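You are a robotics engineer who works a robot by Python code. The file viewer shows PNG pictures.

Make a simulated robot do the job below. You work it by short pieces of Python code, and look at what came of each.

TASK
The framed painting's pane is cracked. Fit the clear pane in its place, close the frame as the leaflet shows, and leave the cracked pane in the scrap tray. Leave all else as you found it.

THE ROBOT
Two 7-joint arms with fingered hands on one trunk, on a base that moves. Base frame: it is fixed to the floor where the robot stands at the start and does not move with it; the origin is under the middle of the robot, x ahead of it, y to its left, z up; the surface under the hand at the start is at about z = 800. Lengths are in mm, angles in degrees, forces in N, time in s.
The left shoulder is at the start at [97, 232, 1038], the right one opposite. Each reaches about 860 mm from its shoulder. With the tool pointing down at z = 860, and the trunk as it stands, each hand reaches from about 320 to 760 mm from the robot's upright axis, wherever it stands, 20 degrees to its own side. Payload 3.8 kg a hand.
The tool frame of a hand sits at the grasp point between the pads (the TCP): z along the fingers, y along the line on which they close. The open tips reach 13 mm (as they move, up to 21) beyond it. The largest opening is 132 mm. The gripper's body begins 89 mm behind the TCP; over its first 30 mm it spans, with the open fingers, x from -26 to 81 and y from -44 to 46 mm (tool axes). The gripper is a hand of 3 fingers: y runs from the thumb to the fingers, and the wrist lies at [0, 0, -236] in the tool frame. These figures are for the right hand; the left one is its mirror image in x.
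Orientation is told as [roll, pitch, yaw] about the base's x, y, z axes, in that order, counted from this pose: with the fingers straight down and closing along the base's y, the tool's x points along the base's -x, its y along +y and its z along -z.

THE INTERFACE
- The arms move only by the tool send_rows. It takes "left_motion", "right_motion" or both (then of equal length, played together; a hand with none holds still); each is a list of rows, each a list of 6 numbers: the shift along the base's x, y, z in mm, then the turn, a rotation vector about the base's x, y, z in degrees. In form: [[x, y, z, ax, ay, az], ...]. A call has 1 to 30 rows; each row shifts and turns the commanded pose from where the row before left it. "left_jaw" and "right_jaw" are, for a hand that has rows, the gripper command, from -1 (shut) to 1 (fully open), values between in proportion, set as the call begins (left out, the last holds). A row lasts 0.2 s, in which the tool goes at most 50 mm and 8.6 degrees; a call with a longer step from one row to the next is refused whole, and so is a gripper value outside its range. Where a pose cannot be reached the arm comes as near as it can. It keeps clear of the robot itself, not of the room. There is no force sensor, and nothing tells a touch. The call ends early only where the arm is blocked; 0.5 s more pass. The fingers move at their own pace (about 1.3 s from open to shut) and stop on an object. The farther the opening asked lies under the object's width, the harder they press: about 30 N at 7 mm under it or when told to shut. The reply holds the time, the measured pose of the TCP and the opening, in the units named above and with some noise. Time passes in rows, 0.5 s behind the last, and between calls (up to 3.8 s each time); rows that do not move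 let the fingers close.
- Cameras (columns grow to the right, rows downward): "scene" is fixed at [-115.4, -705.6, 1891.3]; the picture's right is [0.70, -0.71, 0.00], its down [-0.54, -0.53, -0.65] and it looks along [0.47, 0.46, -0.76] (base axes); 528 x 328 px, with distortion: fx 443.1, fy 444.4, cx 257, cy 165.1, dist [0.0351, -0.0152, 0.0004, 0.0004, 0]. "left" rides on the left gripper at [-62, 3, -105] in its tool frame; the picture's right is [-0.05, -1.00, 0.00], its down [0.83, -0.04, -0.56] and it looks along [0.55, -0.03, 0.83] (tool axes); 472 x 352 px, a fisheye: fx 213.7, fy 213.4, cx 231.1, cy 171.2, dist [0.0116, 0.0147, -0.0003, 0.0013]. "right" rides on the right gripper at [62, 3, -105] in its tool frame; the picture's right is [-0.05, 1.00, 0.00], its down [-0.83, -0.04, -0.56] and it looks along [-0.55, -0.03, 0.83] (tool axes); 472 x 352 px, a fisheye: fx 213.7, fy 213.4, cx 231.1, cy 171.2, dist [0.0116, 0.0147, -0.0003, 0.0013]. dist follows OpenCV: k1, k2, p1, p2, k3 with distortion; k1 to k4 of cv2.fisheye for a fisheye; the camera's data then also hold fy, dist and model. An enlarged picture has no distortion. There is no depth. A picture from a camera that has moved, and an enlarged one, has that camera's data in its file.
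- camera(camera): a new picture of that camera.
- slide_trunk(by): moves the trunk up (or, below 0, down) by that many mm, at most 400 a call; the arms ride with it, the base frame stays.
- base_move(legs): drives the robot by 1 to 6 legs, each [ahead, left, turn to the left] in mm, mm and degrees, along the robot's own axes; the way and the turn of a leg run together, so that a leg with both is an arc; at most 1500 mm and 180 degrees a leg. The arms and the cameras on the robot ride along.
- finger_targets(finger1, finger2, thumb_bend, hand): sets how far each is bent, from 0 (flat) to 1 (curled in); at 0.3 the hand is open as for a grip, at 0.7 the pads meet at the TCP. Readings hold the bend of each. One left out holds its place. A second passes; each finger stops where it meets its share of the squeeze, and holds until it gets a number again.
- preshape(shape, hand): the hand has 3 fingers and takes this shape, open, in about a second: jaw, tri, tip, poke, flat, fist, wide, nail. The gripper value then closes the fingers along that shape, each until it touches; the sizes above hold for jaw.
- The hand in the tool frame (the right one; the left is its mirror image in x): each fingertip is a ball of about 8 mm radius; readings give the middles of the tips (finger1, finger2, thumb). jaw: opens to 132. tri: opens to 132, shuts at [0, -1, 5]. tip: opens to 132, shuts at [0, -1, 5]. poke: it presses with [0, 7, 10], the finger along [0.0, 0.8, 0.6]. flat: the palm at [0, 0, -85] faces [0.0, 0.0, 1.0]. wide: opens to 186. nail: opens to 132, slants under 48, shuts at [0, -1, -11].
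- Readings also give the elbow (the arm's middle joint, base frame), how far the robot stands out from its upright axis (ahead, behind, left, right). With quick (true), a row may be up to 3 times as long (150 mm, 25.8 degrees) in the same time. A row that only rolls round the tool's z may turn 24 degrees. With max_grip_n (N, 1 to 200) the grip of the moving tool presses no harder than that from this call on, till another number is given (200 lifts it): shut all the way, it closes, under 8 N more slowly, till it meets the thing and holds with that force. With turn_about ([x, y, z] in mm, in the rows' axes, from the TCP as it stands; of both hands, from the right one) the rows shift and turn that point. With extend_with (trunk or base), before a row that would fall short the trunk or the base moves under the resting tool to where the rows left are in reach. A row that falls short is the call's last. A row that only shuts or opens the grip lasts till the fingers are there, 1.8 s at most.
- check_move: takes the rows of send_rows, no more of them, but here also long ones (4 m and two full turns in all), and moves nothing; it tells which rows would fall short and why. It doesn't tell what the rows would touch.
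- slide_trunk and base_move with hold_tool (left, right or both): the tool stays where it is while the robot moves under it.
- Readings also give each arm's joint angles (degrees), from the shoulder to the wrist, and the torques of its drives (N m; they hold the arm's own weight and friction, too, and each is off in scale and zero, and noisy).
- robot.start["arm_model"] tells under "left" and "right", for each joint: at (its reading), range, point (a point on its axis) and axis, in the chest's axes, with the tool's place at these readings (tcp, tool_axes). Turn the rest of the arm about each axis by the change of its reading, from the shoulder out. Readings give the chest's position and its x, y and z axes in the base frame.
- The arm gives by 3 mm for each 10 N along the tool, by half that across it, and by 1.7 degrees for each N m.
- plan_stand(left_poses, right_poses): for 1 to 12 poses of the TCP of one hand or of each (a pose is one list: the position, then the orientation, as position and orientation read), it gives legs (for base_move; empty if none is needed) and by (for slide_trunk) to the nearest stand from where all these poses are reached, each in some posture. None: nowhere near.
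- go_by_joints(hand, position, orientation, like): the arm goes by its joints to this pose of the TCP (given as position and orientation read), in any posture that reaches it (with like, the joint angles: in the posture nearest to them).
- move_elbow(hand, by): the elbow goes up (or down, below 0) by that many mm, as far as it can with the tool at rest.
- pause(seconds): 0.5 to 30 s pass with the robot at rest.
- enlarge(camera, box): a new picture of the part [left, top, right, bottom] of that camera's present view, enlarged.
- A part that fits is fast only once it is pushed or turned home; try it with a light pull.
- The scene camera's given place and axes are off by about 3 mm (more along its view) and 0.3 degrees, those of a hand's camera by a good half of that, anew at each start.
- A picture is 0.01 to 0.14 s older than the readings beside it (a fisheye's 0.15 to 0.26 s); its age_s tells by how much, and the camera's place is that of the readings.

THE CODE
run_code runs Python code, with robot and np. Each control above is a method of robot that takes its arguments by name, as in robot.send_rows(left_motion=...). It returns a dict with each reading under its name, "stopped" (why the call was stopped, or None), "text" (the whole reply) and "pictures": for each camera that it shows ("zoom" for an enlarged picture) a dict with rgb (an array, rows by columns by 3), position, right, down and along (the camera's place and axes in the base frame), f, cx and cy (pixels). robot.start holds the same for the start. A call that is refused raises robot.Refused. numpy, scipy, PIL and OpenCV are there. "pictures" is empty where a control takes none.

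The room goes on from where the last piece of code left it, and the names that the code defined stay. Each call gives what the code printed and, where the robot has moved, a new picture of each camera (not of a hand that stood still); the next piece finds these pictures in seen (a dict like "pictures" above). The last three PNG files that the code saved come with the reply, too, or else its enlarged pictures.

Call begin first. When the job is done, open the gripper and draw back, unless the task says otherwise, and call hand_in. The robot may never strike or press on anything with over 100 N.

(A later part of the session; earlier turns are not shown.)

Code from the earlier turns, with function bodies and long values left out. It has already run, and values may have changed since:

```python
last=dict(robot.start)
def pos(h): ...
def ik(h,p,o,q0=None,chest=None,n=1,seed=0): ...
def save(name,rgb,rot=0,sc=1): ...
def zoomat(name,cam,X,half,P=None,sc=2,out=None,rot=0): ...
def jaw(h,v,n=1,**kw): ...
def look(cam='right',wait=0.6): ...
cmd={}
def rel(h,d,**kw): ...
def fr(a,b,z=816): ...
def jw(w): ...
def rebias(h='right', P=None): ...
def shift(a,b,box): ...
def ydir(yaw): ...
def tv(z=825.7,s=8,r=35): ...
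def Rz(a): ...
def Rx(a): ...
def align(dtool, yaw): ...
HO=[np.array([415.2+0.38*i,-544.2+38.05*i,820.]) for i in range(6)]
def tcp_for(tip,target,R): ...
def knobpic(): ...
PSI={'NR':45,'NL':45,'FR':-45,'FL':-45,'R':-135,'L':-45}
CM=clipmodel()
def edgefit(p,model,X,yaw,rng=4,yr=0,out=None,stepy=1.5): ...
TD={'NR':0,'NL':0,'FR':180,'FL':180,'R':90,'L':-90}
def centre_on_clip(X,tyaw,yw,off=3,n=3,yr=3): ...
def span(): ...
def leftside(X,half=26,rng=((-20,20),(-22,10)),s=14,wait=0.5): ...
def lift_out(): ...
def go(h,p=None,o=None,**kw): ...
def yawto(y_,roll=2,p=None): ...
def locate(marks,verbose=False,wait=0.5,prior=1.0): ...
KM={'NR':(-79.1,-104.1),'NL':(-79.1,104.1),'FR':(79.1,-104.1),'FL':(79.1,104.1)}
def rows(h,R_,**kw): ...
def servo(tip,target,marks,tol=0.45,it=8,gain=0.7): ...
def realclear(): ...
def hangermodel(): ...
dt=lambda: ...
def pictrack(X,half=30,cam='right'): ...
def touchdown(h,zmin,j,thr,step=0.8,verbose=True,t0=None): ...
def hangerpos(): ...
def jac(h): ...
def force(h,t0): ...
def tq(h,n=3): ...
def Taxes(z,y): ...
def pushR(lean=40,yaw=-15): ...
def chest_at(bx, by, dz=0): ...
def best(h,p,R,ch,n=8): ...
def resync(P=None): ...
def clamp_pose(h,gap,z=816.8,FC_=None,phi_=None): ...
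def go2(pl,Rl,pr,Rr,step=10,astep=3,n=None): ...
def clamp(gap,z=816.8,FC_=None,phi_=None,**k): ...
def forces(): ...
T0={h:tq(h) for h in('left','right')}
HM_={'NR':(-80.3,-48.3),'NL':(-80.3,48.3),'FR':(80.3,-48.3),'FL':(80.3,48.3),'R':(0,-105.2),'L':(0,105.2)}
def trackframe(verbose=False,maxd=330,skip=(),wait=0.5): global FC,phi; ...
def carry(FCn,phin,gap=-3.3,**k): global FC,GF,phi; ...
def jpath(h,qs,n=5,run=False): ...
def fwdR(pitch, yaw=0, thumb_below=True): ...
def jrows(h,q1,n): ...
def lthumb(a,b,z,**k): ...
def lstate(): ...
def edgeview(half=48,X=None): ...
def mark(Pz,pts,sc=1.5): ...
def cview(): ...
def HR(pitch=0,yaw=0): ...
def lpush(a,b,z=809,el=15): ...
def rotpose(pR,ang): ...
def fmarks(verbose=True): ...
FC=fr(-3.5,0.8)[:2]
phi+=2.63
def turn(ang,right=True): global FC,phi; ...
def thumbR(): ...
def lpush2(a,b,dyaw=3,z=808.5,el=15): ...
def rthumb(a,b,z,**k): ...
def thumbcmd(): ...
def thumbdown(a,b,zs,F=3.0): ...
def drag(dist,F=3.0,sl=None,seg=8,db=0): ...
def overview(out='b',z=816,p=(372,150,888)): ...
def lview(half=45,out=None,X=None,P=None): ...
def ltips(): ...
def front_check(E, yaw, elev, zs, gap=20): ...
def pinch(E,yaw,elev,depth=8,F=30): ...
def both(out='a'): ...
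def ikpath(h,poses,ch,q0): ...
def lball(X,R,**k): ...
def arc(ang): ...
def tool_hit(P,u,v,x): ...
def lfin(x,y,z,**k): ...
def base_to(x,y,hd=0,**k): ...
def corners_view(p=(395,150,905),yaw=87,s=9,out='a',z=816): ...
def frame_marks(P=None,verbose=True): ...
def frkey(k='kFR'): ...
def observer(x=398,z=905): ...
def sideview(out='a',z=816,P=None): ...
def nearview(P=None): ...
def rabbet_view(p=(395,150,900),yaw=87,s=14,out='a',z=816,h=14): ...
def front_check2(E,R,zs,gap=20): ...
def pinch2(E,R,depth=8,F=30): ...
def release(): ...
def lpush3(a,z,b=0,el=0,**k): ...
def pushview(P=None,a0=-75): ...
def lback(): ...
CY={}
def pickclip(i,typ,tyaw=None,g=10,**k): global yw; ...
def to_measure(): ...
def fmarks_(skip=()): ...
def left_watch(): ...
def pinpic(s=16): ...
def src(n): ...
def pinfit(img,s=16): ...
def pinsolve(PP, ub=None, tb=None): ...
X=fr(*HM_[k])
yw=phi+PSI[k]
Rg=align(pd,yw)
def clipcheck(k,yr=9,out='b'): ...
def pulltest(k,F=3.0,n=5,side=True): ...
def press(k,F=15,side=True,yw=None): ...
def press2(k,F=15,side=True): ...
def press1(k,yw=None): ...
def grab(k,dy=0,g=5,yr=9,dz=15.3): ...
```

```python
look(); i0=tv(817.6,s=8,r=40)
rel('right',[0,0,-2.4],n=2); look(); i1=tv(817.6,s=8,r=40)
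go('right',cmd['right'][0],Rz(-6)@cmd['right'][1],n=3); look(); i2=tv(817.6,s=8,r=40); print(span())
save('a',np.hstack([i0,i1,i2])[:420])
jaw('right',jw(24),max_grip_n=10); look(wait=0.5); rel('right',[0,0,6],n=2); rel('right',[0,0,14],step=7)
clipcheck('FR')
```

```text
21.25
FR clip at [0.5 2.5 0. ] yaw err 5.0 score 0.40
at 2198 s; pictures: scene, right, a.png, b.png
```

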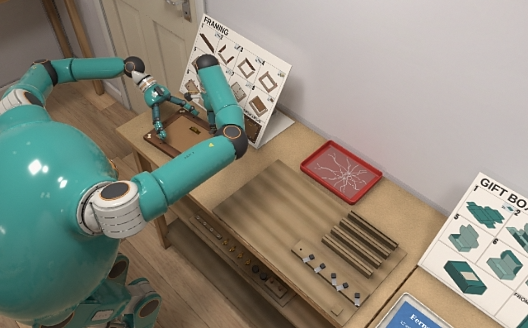

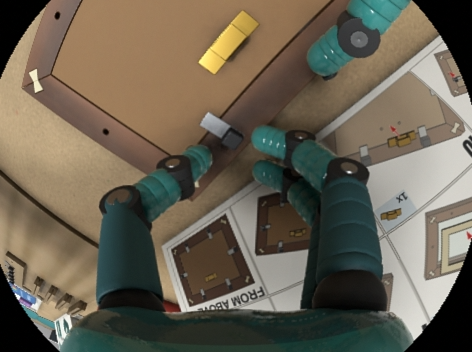

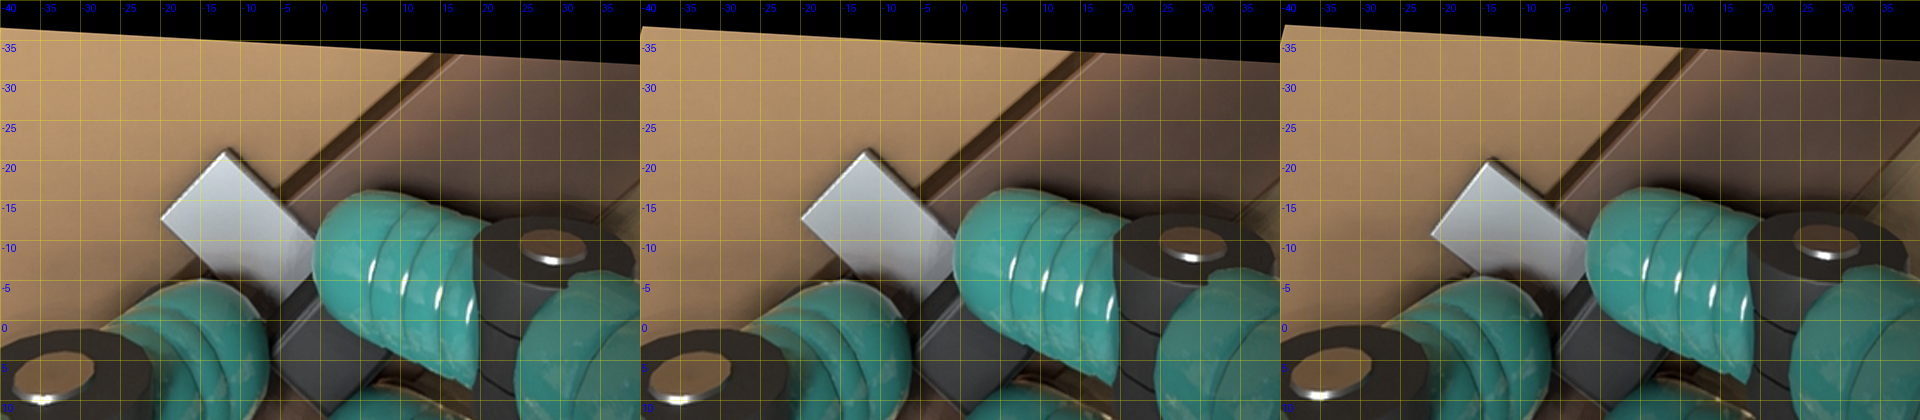

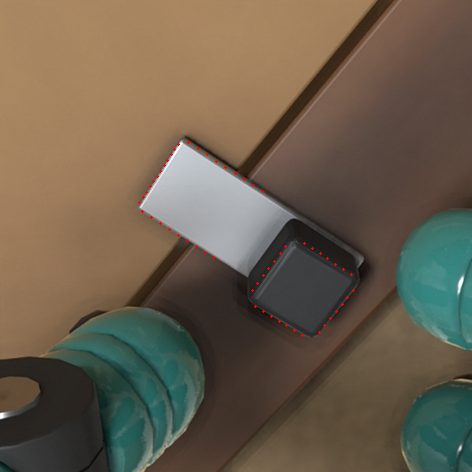

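```python
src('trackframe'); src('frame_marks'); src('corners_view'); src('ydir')
print(KM,HM_,PSI,TD,CY,HO)
go('right',[520,170,900],Rz(-40)@Rx(2),step=15)
```

```text
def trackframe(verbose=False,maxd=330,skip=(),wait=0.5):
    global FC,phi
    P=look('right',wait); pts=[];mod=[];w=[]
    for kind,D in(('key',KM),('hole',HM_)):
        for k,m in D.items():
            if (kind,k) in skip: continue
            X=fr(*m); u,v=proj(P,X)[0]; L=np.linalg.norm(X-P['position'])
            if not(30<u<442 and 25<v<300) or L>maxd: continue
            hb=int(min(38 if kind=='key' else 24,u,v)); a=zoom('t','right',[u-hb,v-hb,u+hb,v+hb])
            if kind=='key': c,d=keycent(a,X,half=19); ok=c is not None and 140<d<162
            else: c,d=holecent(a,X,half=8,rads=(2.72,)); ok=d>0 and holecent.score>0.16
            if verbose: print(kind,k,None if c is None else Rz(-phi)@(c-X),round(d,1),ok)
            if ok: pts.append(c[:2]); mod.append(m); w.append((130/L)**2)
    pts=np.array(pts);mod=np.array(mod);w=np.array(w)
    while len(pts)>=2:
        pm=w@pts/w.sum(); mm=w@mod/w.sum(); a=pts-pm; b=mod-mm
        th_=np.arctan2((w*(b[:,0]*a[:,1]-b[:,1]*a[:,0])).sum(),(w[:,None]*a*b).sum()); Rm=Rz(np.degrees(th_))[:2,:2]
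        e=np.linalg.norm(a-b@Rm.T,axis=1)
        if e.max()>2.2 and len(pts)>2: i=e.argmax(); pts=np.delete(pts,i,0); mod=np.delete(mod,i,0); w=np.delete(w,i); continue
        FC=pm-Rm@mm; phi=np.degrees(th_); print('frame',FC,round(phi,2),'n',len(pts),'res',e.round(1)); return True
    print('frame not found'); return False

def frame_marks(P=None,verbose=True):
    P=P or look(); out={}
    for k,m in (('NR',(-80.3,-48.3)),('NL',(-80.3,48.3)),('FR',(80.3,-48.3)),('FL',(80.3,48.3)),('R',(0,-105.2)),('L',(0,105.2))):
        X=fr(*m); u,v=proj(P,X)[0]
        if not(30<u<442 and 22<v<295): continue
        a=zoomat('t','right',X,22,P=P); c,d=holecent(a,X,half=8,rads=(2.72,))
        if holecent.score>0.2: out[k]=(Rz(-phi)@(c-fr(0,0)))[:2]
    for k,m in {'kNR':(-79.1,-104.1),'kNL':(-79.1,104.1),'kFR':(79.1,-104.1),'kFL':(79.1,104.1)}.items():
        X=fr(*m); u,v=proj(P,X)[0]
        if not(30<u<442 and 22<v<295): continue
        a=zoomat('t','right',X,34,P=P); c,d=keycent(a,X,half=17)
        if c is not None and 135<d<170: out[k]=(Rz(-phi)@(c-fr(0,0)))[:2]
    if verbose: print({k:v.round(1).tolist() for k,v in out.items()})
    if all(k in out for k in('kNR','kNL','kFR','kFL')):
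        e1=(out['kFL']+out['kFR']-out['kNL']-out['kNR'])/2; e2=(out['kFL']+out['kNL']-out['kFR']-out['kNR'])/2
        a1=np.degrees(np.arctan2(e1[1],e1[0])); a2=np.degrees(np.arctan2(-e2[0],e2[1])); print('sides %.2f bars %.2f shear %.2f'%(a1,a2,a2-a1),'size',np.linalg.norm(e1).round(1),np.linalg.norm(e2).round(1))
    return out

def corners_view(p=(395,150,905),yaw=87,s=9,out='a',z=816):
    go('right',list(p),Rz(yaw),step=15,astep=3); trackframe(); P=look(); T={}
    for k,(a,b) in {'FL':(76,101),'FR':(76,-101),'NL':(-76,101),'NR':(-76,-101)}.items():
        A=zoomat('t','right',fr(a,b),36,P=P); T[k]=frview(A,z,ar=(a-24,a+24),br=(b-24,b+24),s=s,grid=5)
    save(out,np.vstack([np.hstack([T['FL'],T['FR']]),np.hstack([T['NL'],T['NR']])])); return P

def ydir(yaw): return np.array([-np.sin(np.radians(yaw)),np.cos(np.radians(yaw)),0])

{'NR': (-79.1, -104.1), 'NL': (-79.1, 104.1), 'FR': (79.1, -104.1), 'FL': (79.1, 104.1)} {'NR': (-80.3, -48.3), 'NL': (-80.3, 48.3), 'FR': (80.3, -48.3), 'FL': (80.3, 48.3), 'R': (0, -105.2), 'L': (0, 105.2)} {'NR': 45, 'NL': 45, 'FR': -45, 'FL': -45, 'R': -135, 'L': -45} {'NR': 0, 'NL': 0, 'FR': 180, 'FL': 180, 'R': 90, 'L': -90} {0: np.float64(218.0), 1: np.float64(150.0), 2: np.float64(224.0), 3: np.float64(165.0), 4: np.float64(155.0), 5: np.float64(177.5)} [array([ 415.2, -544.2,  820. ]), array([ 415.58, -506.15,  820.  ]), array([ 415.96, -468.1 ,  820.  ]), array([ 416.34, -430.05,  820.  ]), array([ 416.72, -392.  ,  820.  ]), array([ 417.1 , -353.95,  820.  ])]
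at 2199 s; pictures: scene, right
```

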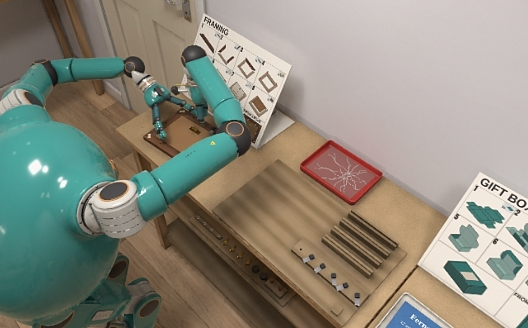

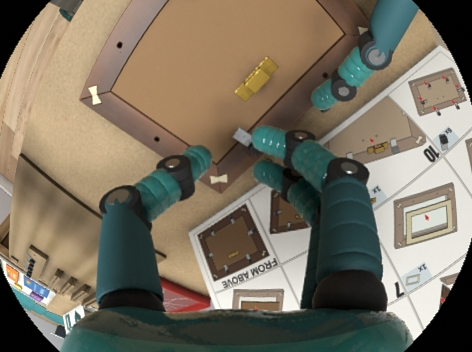

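```python
FC0,phi0=FC.copy(),phi
go('right',[500,140,890],Rz(-45)@Rx(2),step=15); trackframe(True,skip=(('hole','FR'),))
yawto(90,2,p=[470,140,890]); trackframe(True,skip=(('hole','FR'),)); print(realclear())
```

```text
key NR [2.65 1.46 0.  ] 143.4 True
key FR [-1.63 -0.86  0.  ] 61.3 False
key FL [-0.97  2.1   0.  ] 146.7 True
hole NR [2.32 1.19 0.  ] 5.4 True
hole FL [-0.28  2.44  0.  ] 5.4 True
hole R [2.43 2.39 0.  ] 5.4 True
frame [476.96 208.07] 6.0 n 5 res [0.6 1.1 0.7 0.9 0.4]
key NR [-0.22 -0.85  0.  ] 144.5 True
key NL [9.9  0.05 0.  ] 1.6 False
key FR [-1.3  -1.28  0.  ] 146.1 True
key FL [-0.37 -2.26  0.  ] 147.0 True
hole NR [ 0.18 -1.13  0.  ] 5.4 True
hole NL [0.75 4.25 0.  ] 0 False
hole FL [-0.92 -2.02  0.  ] 5.4 True
hole R [-0.61 -1.04  0.  ] 5.4 True
hole L [-0.04 -2.31  0.  ] 5.4 True
frame [476.76 206.69] 5.84 n 7 res [0.5 0.7 0.8 0.7 0.8 0.3 1. ]
(73, 14, 10)
at 2206 s; pictures: scene, right, 4464_zoom.png, 4465_zoom.png, 4466_zoom.png
```

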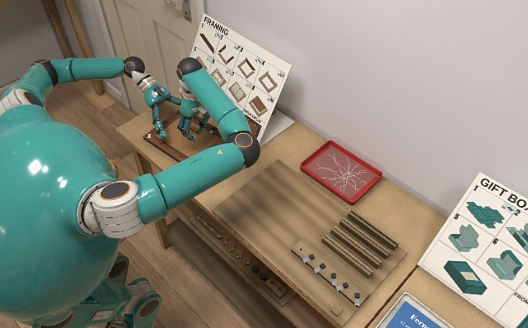

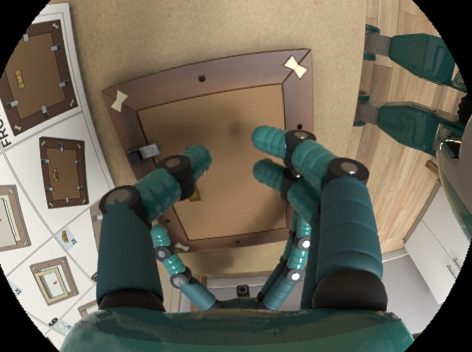

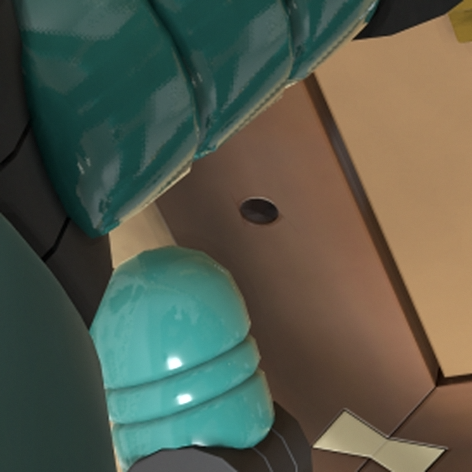

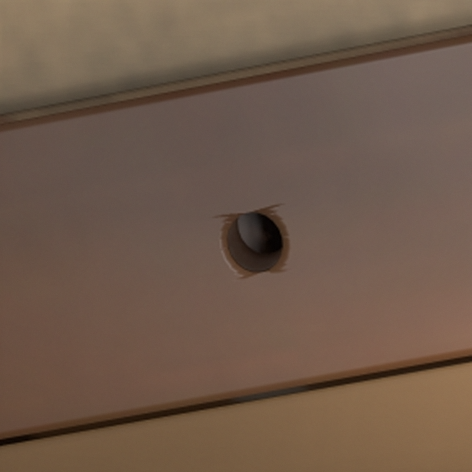

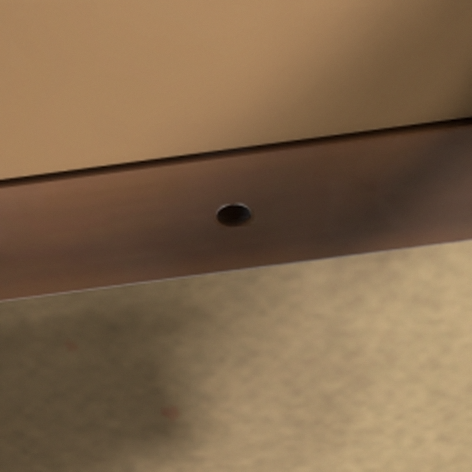

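```python
FC=np.array([476.8,207.2]); phi=5.9
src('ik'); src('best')
print(last['right_joint angles'], [j['range'] for j in robot.start['arm_model']['right']['joints']] if 'joints' in robot.start['arm_model']['right'] else robot.start['arm_model']['right'])
```

```text
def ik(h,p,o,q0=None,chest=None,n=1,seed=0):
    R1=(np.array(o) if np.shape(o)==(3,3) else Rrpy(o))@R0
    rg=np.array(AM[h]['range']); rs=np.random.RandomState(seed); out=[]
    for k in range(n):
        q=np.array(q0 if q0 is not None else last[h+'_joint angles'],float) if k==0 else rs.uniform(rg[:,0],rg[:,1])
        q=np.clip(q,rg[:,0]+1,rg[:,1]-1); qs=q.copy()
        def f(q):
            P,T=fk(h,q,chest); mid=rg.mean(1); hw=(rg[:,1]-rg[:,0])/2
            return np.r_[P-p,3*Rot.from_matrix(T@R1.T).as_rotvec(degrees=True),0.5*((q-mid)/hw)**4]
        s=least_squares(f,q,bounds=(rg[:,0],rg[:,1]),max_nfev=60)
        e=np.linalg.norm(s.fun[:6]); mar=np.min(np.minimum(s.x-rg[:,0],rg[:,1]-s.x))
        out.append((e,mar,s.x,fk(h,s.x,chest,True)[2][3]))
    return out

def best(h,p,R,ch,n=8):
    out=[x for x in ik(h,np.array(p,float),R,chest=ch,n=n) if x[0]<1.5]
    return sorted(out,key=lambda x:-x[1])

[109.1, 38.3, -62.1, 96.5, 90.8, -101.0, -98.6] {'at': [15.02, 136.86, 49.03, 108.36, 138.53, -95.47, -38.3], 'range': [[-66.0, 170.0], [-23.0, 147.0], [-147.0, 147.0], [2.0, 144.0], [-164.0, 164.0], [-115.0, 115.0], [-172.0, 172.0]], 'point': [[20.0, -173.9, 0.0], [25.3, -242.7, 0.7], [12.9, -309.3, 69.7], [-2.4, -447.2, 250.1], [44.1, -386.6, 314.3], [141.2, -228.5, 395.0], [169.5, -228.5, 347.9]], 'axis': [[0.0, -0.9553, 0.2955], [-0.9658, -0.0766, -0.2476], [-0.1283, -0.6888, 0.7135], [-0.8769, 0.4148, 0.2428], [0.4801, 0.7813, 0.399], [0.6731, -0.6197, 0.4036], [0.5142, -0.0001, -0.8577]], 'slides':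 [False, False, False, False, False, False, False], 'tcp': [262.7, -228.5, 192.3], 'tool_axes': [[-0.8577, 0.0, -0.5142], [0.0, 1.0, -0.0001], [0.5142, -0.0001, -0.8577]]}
at 2206 s; pictures: none, as the robot has not moved
```

```python
qn=np.array(last['right_joint angles'])
def chk(p,yw_,q0=None):
    q=qn.copy() if q0 is None else np.array(q0); 
    q[6]=np.clip(qn[6]-(yw_-90),-170,170)
    e,m,x,el=ik('right',np.array(p,float),Rz(yw_)@Rx(4),q0=q)[0]; return round(e,1),round(m),x.round(0).tolist(),np.round(el).tolist()
for k,ys in {'NR':(141,51),'NL':(141,51),'L':(51,-39),'FL':(-39,),'R':(-129,231,141)}.items():
    for y_ in ys: print(k,y_,chk(fr(*HM_[k])+[0,0,16],y_))
for i in range(5):
    y_=(CY[i]+135+180)%360-180; print(i,y_,chk(HO[i]+[0,0,14],y_))
```

```text
NR 141 (np.float64(0.0), 32, [119.0, 39.0, -84.0, 108.0, 96.0, -83.0, -138.0], [402.0, -131.0, 1115.0])
NR 51 (np.float64(0.0), 33, [120.0, 43.0, -86.0, 111.0, 98.0, -76.0, -49.0], [398.0, -153.0, 1124.0])
NL 141 (np.float64(0.0), 33, [124.0, 23.0, -86.0, 93.0, 100.0, -82.0, -136.0], [400.0, -34.0, 1122.0])
NL 51 (np.float64(0.0), 38, [123.0, 26.0, -85.0, 97.0, 99.0, -77.0, -46.0], [404.0, -58.0, 1119.0])
L 51 (np.float64(0.0), 34, [123.0, 12.0, -84.0, 65.0, 102.0, -81.0, -63.0], [389.0, 18.0, 1103.0])
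L -39 (np.float64(0.0), 37, [124.0, 14.0, -85.0, 72.0, 96.0, -78.0, 33.0], [392.0, 10.0, 1107.0])
FL -39 (np.float64(0.0), 35, [121.0, 17.0, -84.0, 59.0, 97.0, -80.0, 16.0], [397.0, -10.0, 1098.0])
R -129 (np.float64(0.0), 32, [116.0, 46.0, -84.0, 101.0, 91.0, -83.0, 119.0], [394.0, -172.0, 1112.0])
R 231 (np.float64(71.7), 0, [163.0, 26.0, -147.0, 123.0, 56.0, -18.0, -172.0], [317.0, -27.0, 1307.0])
R 141 (np.float64(0.0), 16, [118.0, 44.0, -86.0, 95.0, 98.0, -84.0, -156.0], [397.0, -162.0, 1116.0])
0 -7.0 (np.float64(0.0), 34, [64.0, 101.0, -56.0, 55.0, 115.0, -81.0, -111.0], [165.0, -400.0, 1115.0])
1 -75.0 (np.float64(0.0), 37, [67.0, 110.0, -65.0, 75.0, 117.0, -68.0, -33.0], [135.0, -399.0, 1152.0])
2 -1.0 (np.float64(0.0), 39, [60.0, 108.0, -54.0, 78.0, 116.0, -74.0, -102.0], [139.0, -400.0, 1147.0])
3 -60.0 (np.float64(0.0), 34, [77.0, 113.0, -72.0, 92.0, 112.0, -66.0, -34.0], [122.0, -397.0, 1166.0])
4 -70.0 (np.float64(0.0), 33, [77.0, 114.0, -70.0, 100.0, 108.0, -65.0, -15.0], [119.0, -397.0, 1169.0])
at 2206 s; pictures: none, as the robot has not moved
```

```python
PSI={'NR':135,'NL':135,'FR':-45,'FL':-45,'R':-135,'L':45}
done=['FR']
def to_strip():
    yawto(-45,2,p=[450,-50,890]); go('right',[425,-300,885],step=25)
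to_strip(); rebias()
ok=pickclip(4,'C'); print(ok)
```

```text
clip [ 415.72 -393.    820.  ] 155.0 score 0.39 err [-1.58  1.18  0.  ] z 845.1
  clip [ 416.47 -392.25  820.  ] 155.0 score 0.40 err [0.09 0.83 0.  ] z 844.8
  clip [ 416.47 -391.5   820.  ] 155.0 score 0.39 err [-0.89  0.48  0.  ] z 843.5
down [ 418.5 -391.   836.6] [ 0.49 -0.27  0.11 -0.17 -0.05 -0.07  0.03]
shut [ 418.5 -391.1  836.7] [ 0.24 -0.63  0.17 -0.13 -0.05 -0.12  0.04] [[11.5, 3.1, 3.6], [-12.0, 5.1, 4.1], [0.3, -17.2, 3.2]] span 21.3
pull [ 417.3 -390.2  839.8] [ 0.49 -0.32  0.16 -0.3  -0.04 -0.11  0.04] [[11.5, 3.1, 3.6], [-12.0, 5.1, 4.1], [0.3, -17.2, 3.2]] span 21.3
True
at 2224 s; pictures: scene, right, b.png, a.png
```

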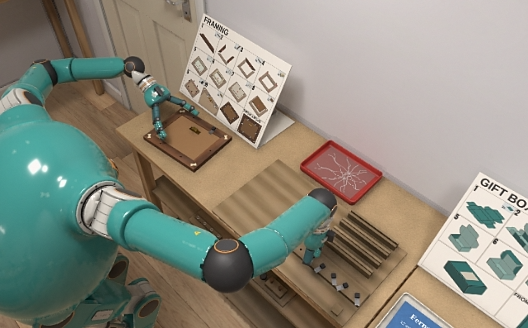

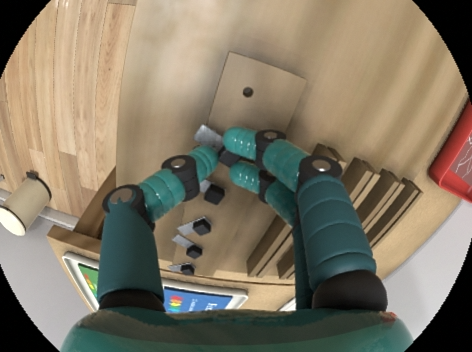

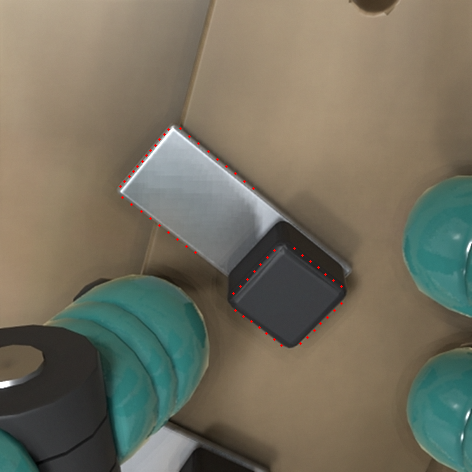

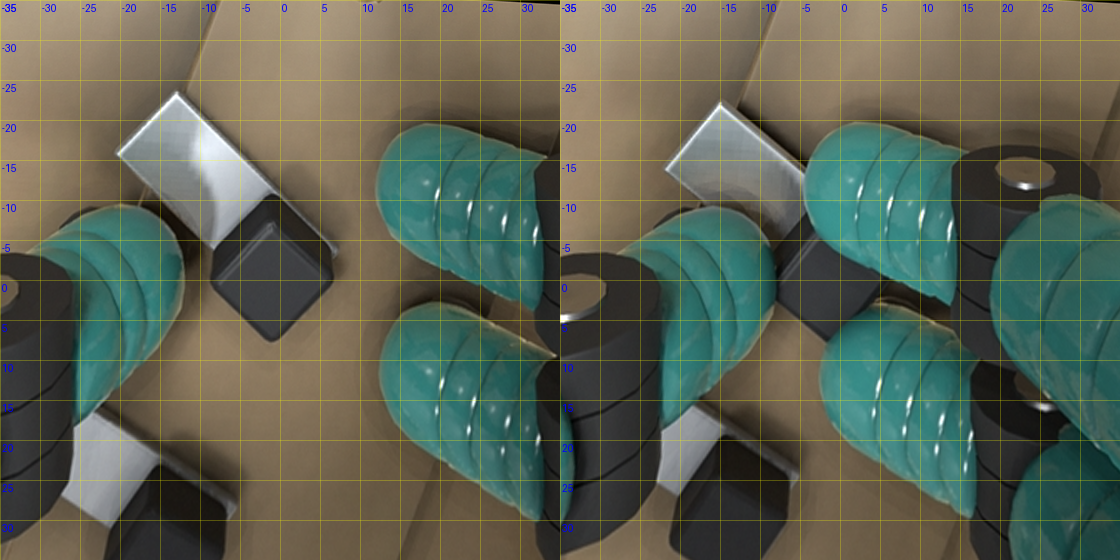

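```python
def measure3(yaws):
    PP=[]
    for y_ in yaws:
        yawto(y_,2,p=[478,150,886]); r=pinpic(); PP.append((y_,)+r); print(y_,r[1],r[4],round(r[5],2),'span %.1f'%span())
    return pinsolve(PP)
def fmarks_(skip=()):
    return [(fr(*m),'fhole') for k,m in HM_.items() if k not in skip and k not in done]+[(fr(*m),'key') for m in KM.values()]
def bring():
    lift_out(); go('right',[425,-300,890],step=25); yawto(-45,2,p=[450,-50,890])
bring(); tip,pd=measure3((45,-45,-135)); print(realclear())
```

```text
right jaw w 7.5 bend [0.72, 0.71, 0.64] [[11.7, 2.7, 5.6], [-12.0, 5.1, 4.1], [0.3, -17.2, 3.2]]
45 [479.99 148.87 886.38] 5 0.29 span 20.0
-45 [479.8  148.11 886.89] 4 0.19 span 20.0
-135 [479.96 148.3  886.66] 5 0.33 span 20.4
45 score 0.68 u -0.69 z 23.38 tilt 2.5
-45 score 0.70 u -1.00 z 23.25 tilt -4.0
-135 score 0.71 u -0.19 z 23.62 tilt -4.0
bias -0.4064727096965025 -0.6767485251099549
tip [-0.53 -0.46 23.42] dir deg [0.42 2.82]
(72, 14, 2)
at 2240 s; pictures: scene, right, a.png
```

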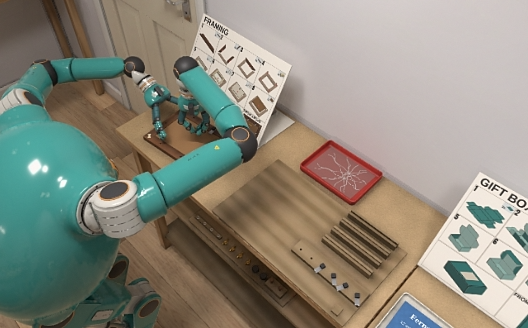

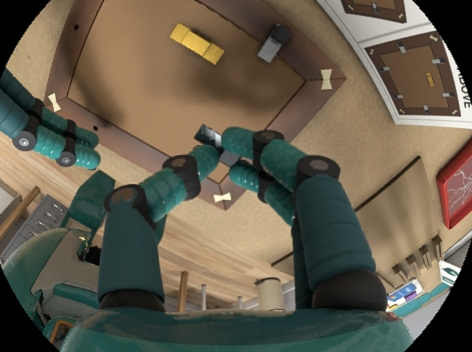

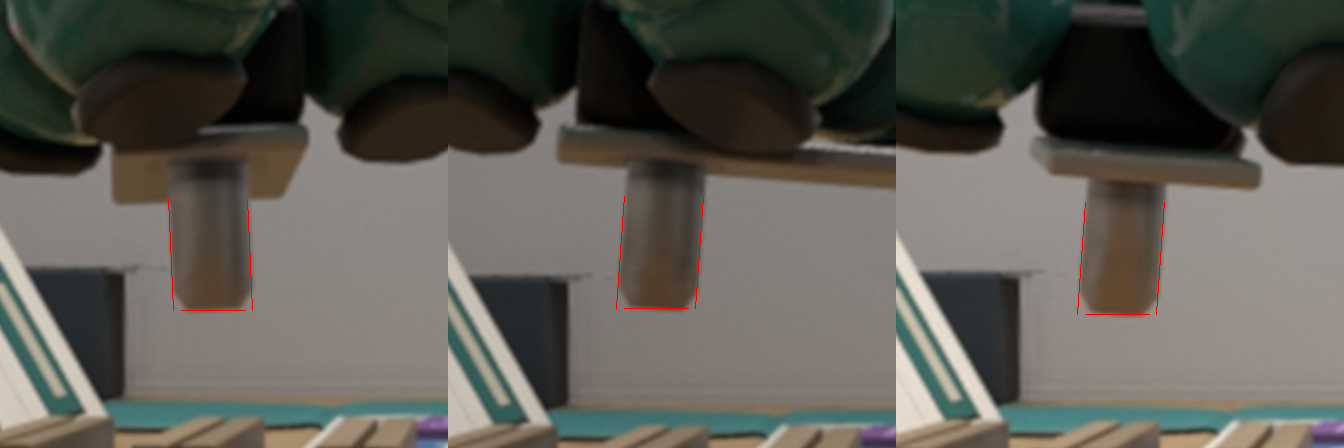

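```python
def over(k,dy=0,side=True):
    global X,yw,Rg
    X=fr(*HM_[k]); yw=phi+PSI[k]+dy; Rg=align(pd,yw)
    p=tcp_for(tip,X+[0,0,30],Rg); yawto(yw,2,p=p)
    go('right',tcp_for(tip,X+[0,0,10],Rg),Rg,step=12); go('right',tcp_for(tip,X+[0,0,3],Rg),Rg,step=4)
    err=servo(tip,X+[0,0,3],fmarks_(skip=(k,)))
    print('span',span(),realclear())
    P=look(wait=0); a=zoomat('t','right',X+Rz(phi+TD[k])@[8,0,14],45,P); c,ya,sc=edgefit(a,CM,X+[0,0,11],phi+TD[k],yr=12,stepy=1,out='a'); print('tongue yaw err',ya-phi-TD[k],c-X,sc)
    if side: save('b',leftside(X,half=18,rng=((-25,25),(-28,10)),s=14,wait=0))
over('R',dy=-4)
```

```text
err [-2.08  2.3  -1.36] n 3 res 0.35
  err [-0.01  0.25 -0.63] n 3 res 0.25
span 20.4 (93, 14, 2)
tongue yaw err 1.0 [-0.5  -1.25 11.  ] 0.36969337258888385
at 2244 s; pictures: scene, right, a.png, b.png
```

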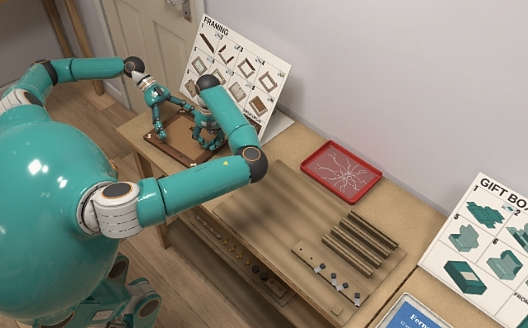

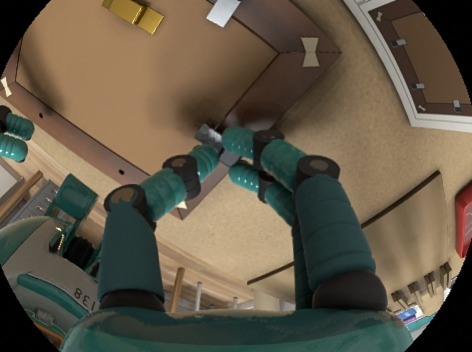

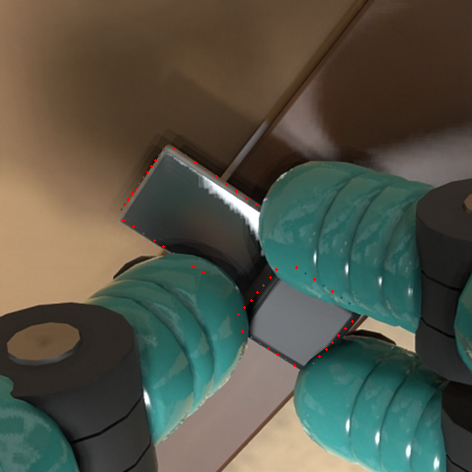

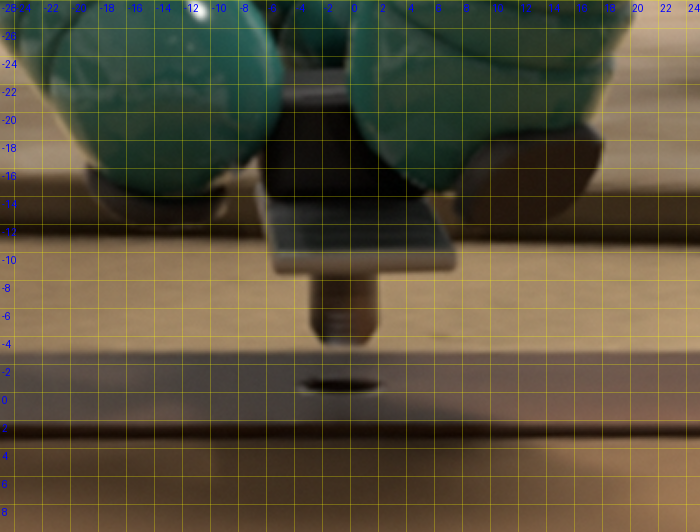

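```python
def lower(k,side=True,steps=(-2,-1.5,-1.5,-1.5,-1.5,-1.2,-1.2,-1.0)):
    T0['right']=tq('right',3); k0=knobpic(); ims=[]; d=-3
    for j,dz in enumerate(steps):
        rel('right',[0,0,dz],n=2); d-=dz; tq('right',1); f=force('right',T0['right']); sh=shift(k0,knobpic(),(170,170,330,300)); print(' d %.1f'%d,pos('right'),f.round(1),sh.round(1))
        stop=-f[2]>1.2 or np.linalg.norm(sh)>14
        if side and (j%2==1 or stop): ims.append(leftside(X,half=18,rng=((-16,16),(-18,6)),s=10,wait=0))
        if stop: break
    if side: save('a',np.hstack(ims))
    O,Tm,n,e=locate(fmarks_(skip=(k,))); t=O+Tm@tip-X; print('tip rel hole',t,n); return t[2]
depth=lower('R')
```

```text
d -1.0 [490.8 103.4 840. ] [-0.   0.1  0.1] [-1.2  0.5]
 d 0.5 [490.9 103.4 840.7] [ 0.   0.1 -0.1] [-1.2  0.7]
 d 2.0 [490.  103.6 838.1] [-0.1  0.1 -0.3] [-1.   0.7]
!! off by [ 4.69 -1.87  0.99]
 d 3.5 [492.4 101.8 835.8] [-0.  -0.1 -0.1] [-1.2  0.8]
 d 5.0 [491.8 102.9 834.7] [0. 0. 0.] [-1.2  0.7]
 d 6.2 [491.7 102.3 834.7] [-0.   0.1 -0.2] [-1.   0.7]
 d 7.4 [490.4 103.9 832.1] [-0.   0.6 -0.4] [-0.4  0.8]
 d 8.4 [490.4 103.9 831.7] [-0.1  0.3 -1.3] [-0.3  1.4]
tip rel hole [-0.25  0.03 -8.46] 3
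at 2255 s; pictures: scene, right, a.png
```

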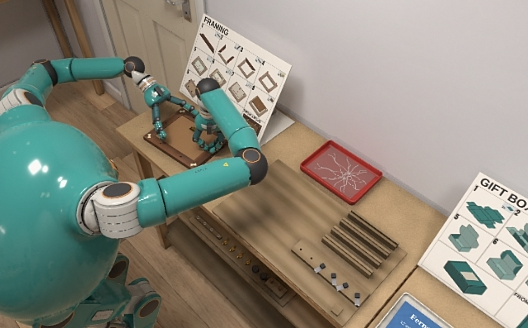

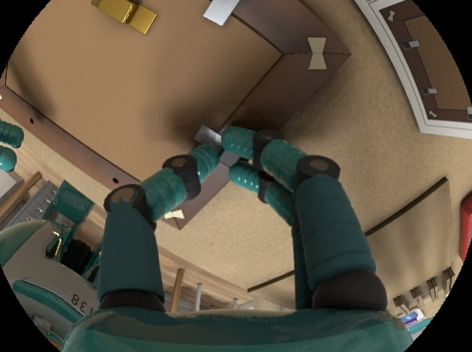

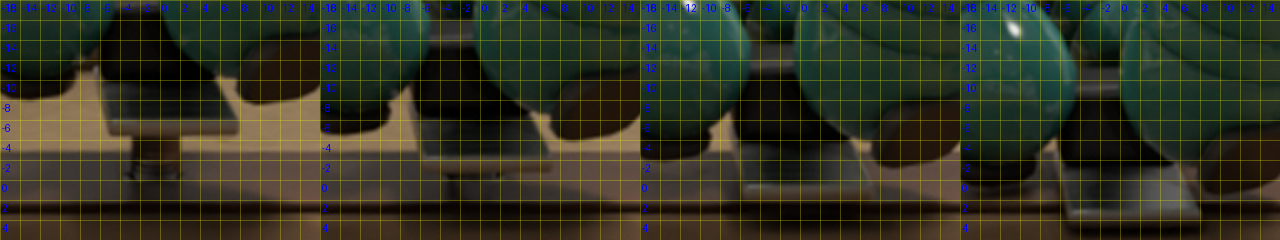

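```python
def letgo():
    rel('right',[0,0,0.6],n=1); jaw('right',jw(24)); look(wait=0.5); rel('right',[0,0,6],n=2); rel('right',[0,0,14],step=7)
letgo(); e=clipcheck('R')
rebias(); press1('R')
save('a',leftside(X,half=24,rng=((-26,26),(-30,6)),s=14,wait=0.5)); print(pos('right'))
```

```text
R clip at [-1.  -1.5  0. ] yaw err 2.0 score 0.42
clip [0.   1.25 0.  ] yaw err 2.0 0.4371493700097223
[508.5  88.3 848.3]
at 2264 s; pictures: scene, right, b.png, a.png
```

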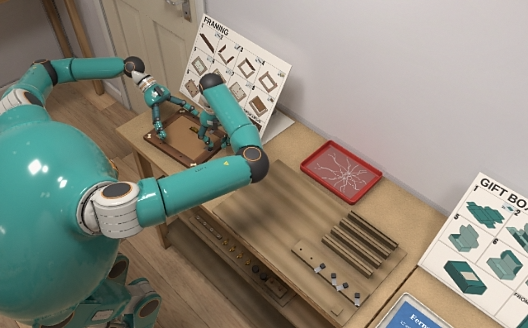

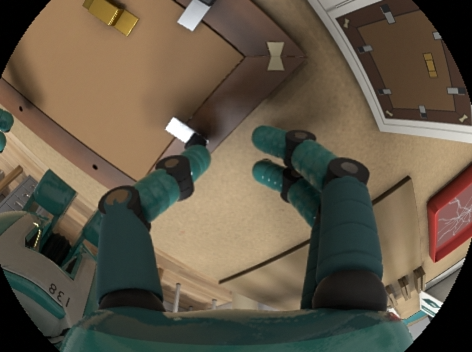

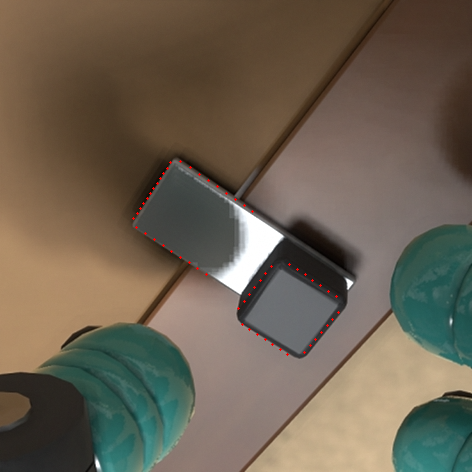

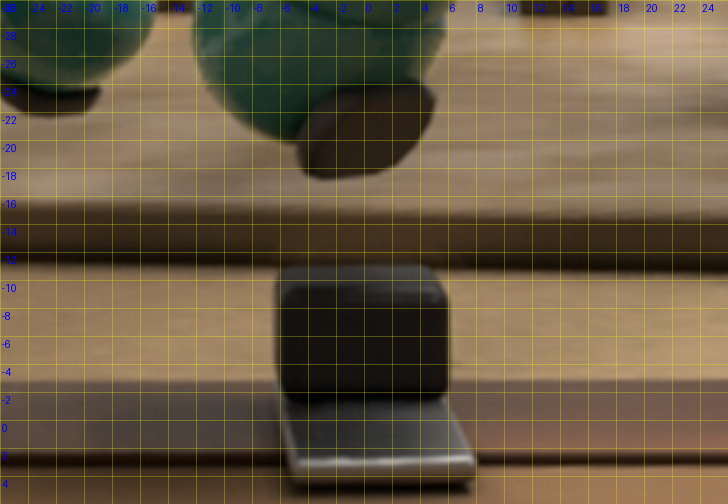

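```python
rel('right',[-1,0,0],n=1)
def press2(k,F=14,side=True):
    X=fr(*HM_[k]); rel('right',[0,0,-6],n=3); T0['right']=tq('right',3); ims=[]
    for i in range(8):
        rows('right',[[0,0,-0.8]]*2); tq('right',1); f=force('right',T0['right']); print(' ',cmd['right'][0][2].round(1),pos('right'),f.round(1))
        if -f[2]>F or np.hypot(*f[:2])>5: break
    if side: save('c',leftside(X,half=22,rng=((-26,26),(-22,6)),s=12,wait=0.5))
    else: look(wait=0.5)
    rows('right',[[0,0,3]]*4+[[0,0,4]]*2)
def twist(k,dy=0,ang=-7):
    grab(k,dy=dy,g=4); i1=tv(817.6,s=8,r=40)
    go('right',cmd['right'][0],Rz(ang)@cmd['right'][1],n=3); look(); i2=tv(817.6,s=8,r=40); print(span())
    save('a',np.hstack([i1,i2])[:420])
    jaw('right',jw(24),max_grip_n=10); look(wait=0.5); rel('right',[0,0,6],n=2); rel('right',[0,0,14],step=7)
    return clipcheck(k,yr=12)
press2('R'); rebias(); twist('R',dy=2)
```

```text
839.8 [507.3  89.3 840.7] [-0.3 -0.7 -1.4]
  838.2 [507.6  89.1 840.5] [ 0.3 -0.5 -3.3]
  836.6 [507.2  89.3 840.6] [-0.4 -1.7 -4.4]
  835.0 [507.8  88.9 840.4] [ 0.7 -0.5 -6.5]
  833.4 [507.4  87.9 839.4] [ 0.3 -1.  -7.8]
  831.8 [507.1  88.3 839.4] [  1.4   0.9 -10.9]
  830.2 [508.7  89.4 839. ] [  2.    1.6 -13.6]
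  828.6 [508.4  89.9 839.3] [  2.9   1.9 -16.8]
  clip [487.86 102.56 816.  ] 97.9 score 0.47 err [1.37 0.77 0.  ] z 838.5
  clip [488.36 102.31 816.  ] 97.9 score 0.47 err [-0.32 -1.43  0.  ] z 839.9
  clip [487.86 101.06 816.  ] 97.9 score 0.48 err [-0.03  0.63  0.  ] z 838.9
shut [489.5 103.2 831.4] span 21.5
21.5
R clip at [1.25 0.   0.  ] yaw err 2.0 score 0.46
at 2294 s; pictures: scene, right, c.png, a.png, b.png
```

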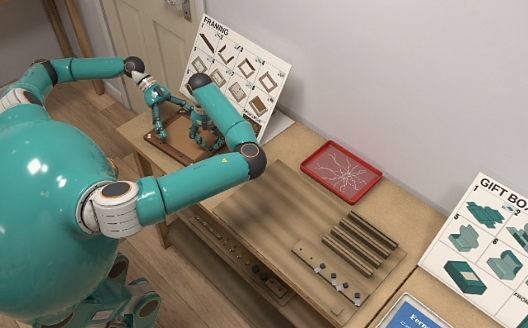

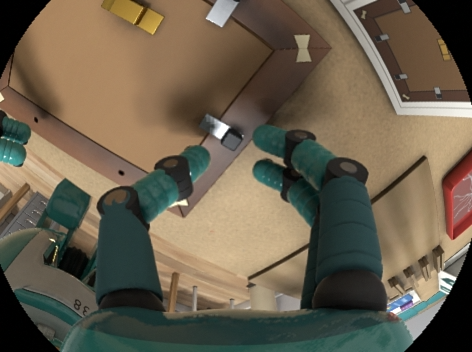

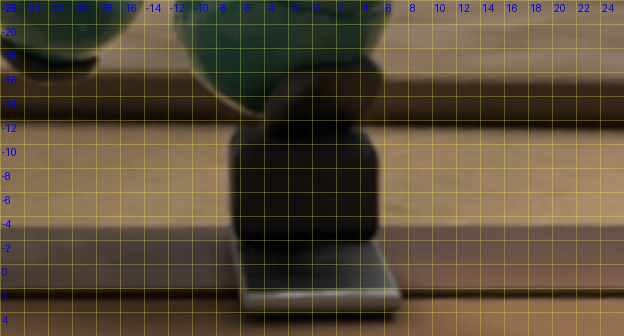

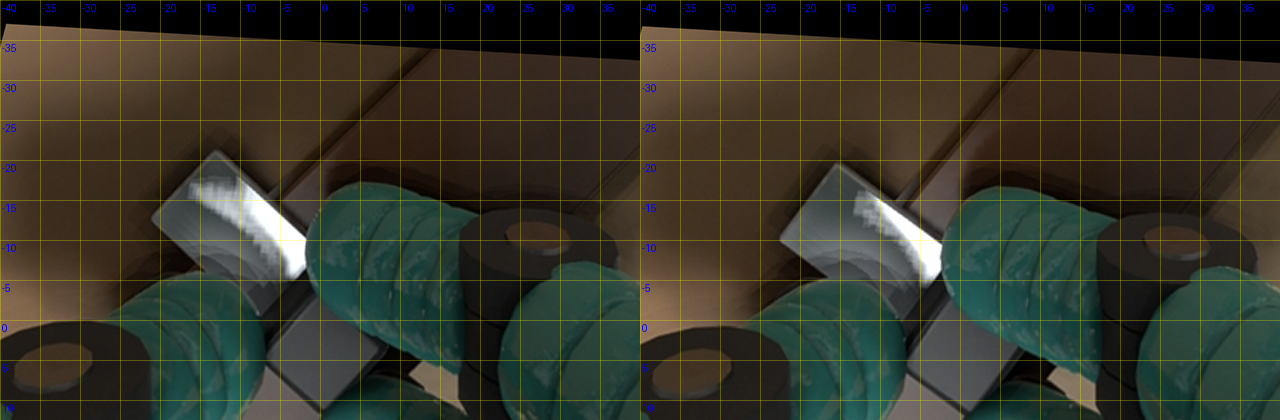

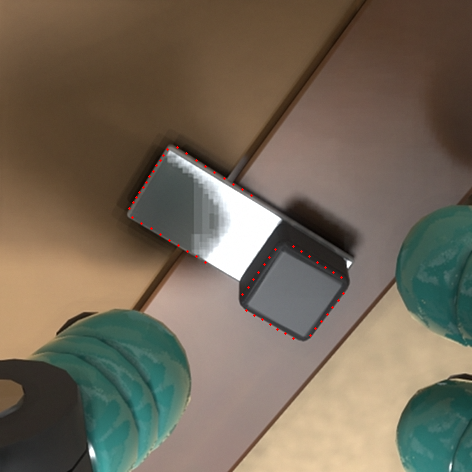

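```python
done.append('R')
def retrack():
    global FC,phi
    sk=tuple(('hole',k) for k in done); R_=[]
    for y_,p in ((-90,[470,150,895]),(0,[490,150,895])):
        yawto(y_,2,p=p)
        if trackframe(skip=sk): R_.append(np.r_[FC,phi])
    m=np.mean(R_,0); FC=m[:2]; phi=m[2]; print('FC',FC,phi)
rel('right',[0,0,25],step=12); retrack()
to_strip(); rebias()
ok=pickclip(3,'C'); print(ok)
```

```text
frame not found
frame [478.99 207.76] 6.02 n 3 res [0.4 0.4 0.4]
FC [478.99 207.76] 6.023049117591145
  clip [ 418.34 -430.3   820.  ] 165.0 score 0.40 err [-0.27 -2.18  0.  ] z 843.7
  clip [ 415.09 -430.05  820.  ] 165.0 score 0.40 err [-0.89 -0.1   0.  ] z 843.6
  clip [ 417.84 -430.05  820.  ] 165.0 score 0.39 err [0.03 0.43 0.  ] z 843.9
down [ 417.8 -429.9  835.9] [-0.06 -1.19 -0.21  0.56  0.11  0.17  0.02]
shut [ 417.7 -429.8  835.6] [-0.22 -1.6   0.06  0.43  0.11  0.59 -0.01] [[12.0, 7.7, 6.0], [-12.1, 7.4, 4.7], [0.2, -13.7, 4.2]] span 21.2
pull [ 417.6 -428.4  840.1] [ 0.45 -0.12  0.35  0.06  0.09  0.1  -0.06] [[12.2, 7.0, 6.4], [-12.1, 7.4, 4.7], [1.0, -12.9, 3.1]] span 20.1
True
at 2316 s; pictures: scene, right, b.png, a.png
```

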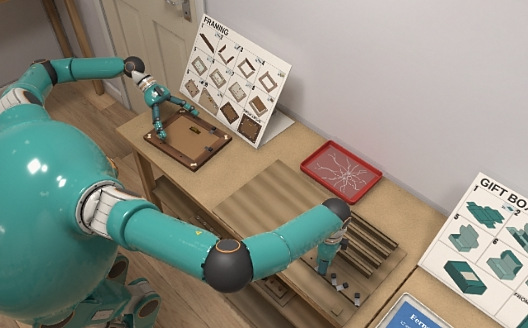

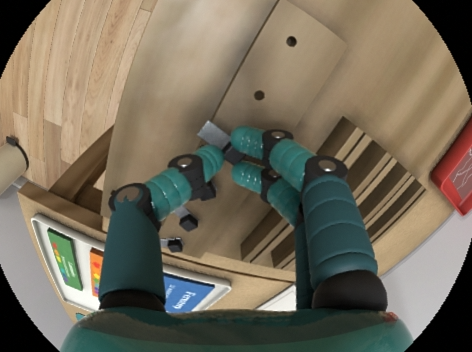

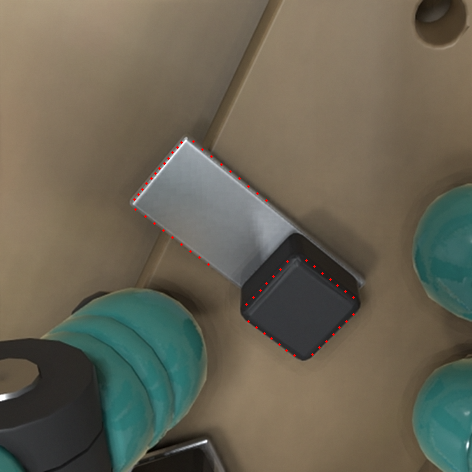

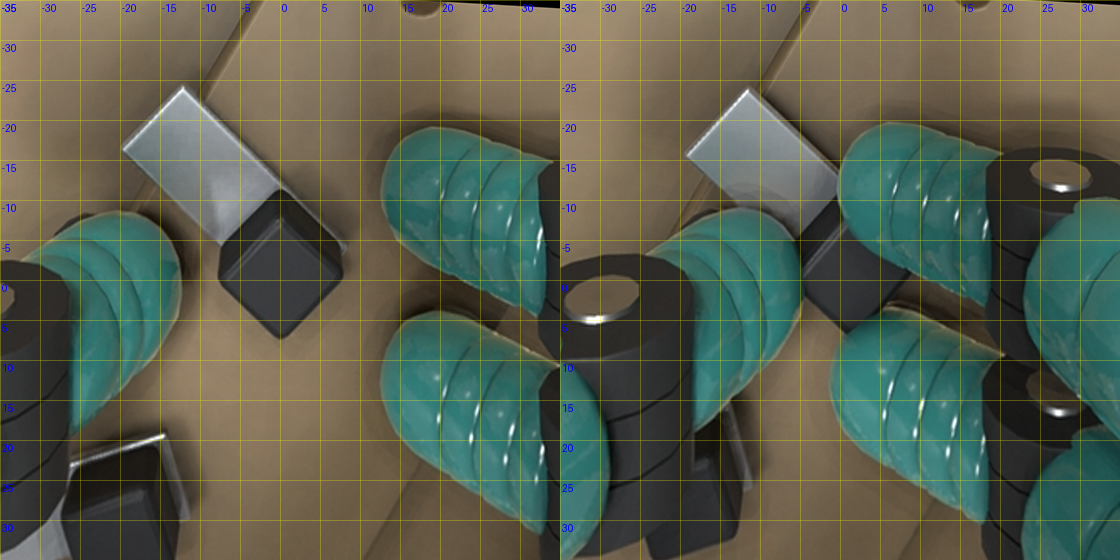

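```python
FC=np.array([478.0,207.6]); phi=5.95
bring(); tip,pd=measure3((-45,45,135)); import shutil; shutil.copy('a.png','c.png'); print(realclear())
over('NR',dy=0)
```

```text
right jaw w 4.0 bend [0.7, 0.71, 0.67] [[12.1, 7.7, 5.0], [-12.1, 7.4, 4.7], [1.0, -12.9, 3.1]]
-45 [479.67 151.42 885.54] 4 0.39 span 20.0
45 [479.79 152.45 886.12] 4 0.21 span 20.0
135 [479.17 152.97 885.43] 2 0.19 span 19.9
-45 score 0.70 u 0.56 z 23.88 tilt 1.5
45 score 0.73 u 2.25 z 23.75 tilt -1.5
135 score 0.70 u 0.56 z 23.38 tilt -4.0
bias 0.5678303950242383 -1.2465542846403062
tip [ 1.32  0.27 23.67] dir deg [ 1.7  -4.24]
(77, 0, 2)
  err [-1.66 -3.32  0.13] n 2 res 0.38
  err [-0.18 -0.36  0.39] n 2 res 0.49
span 19.95 (32, 14, 2)
tongue yaw err 3.999999999999999 [-1.25  0.25 11.  ] 0.39762309739089813
at 2335 s; pictures: scene, right, c.png, a.png, b.png
```

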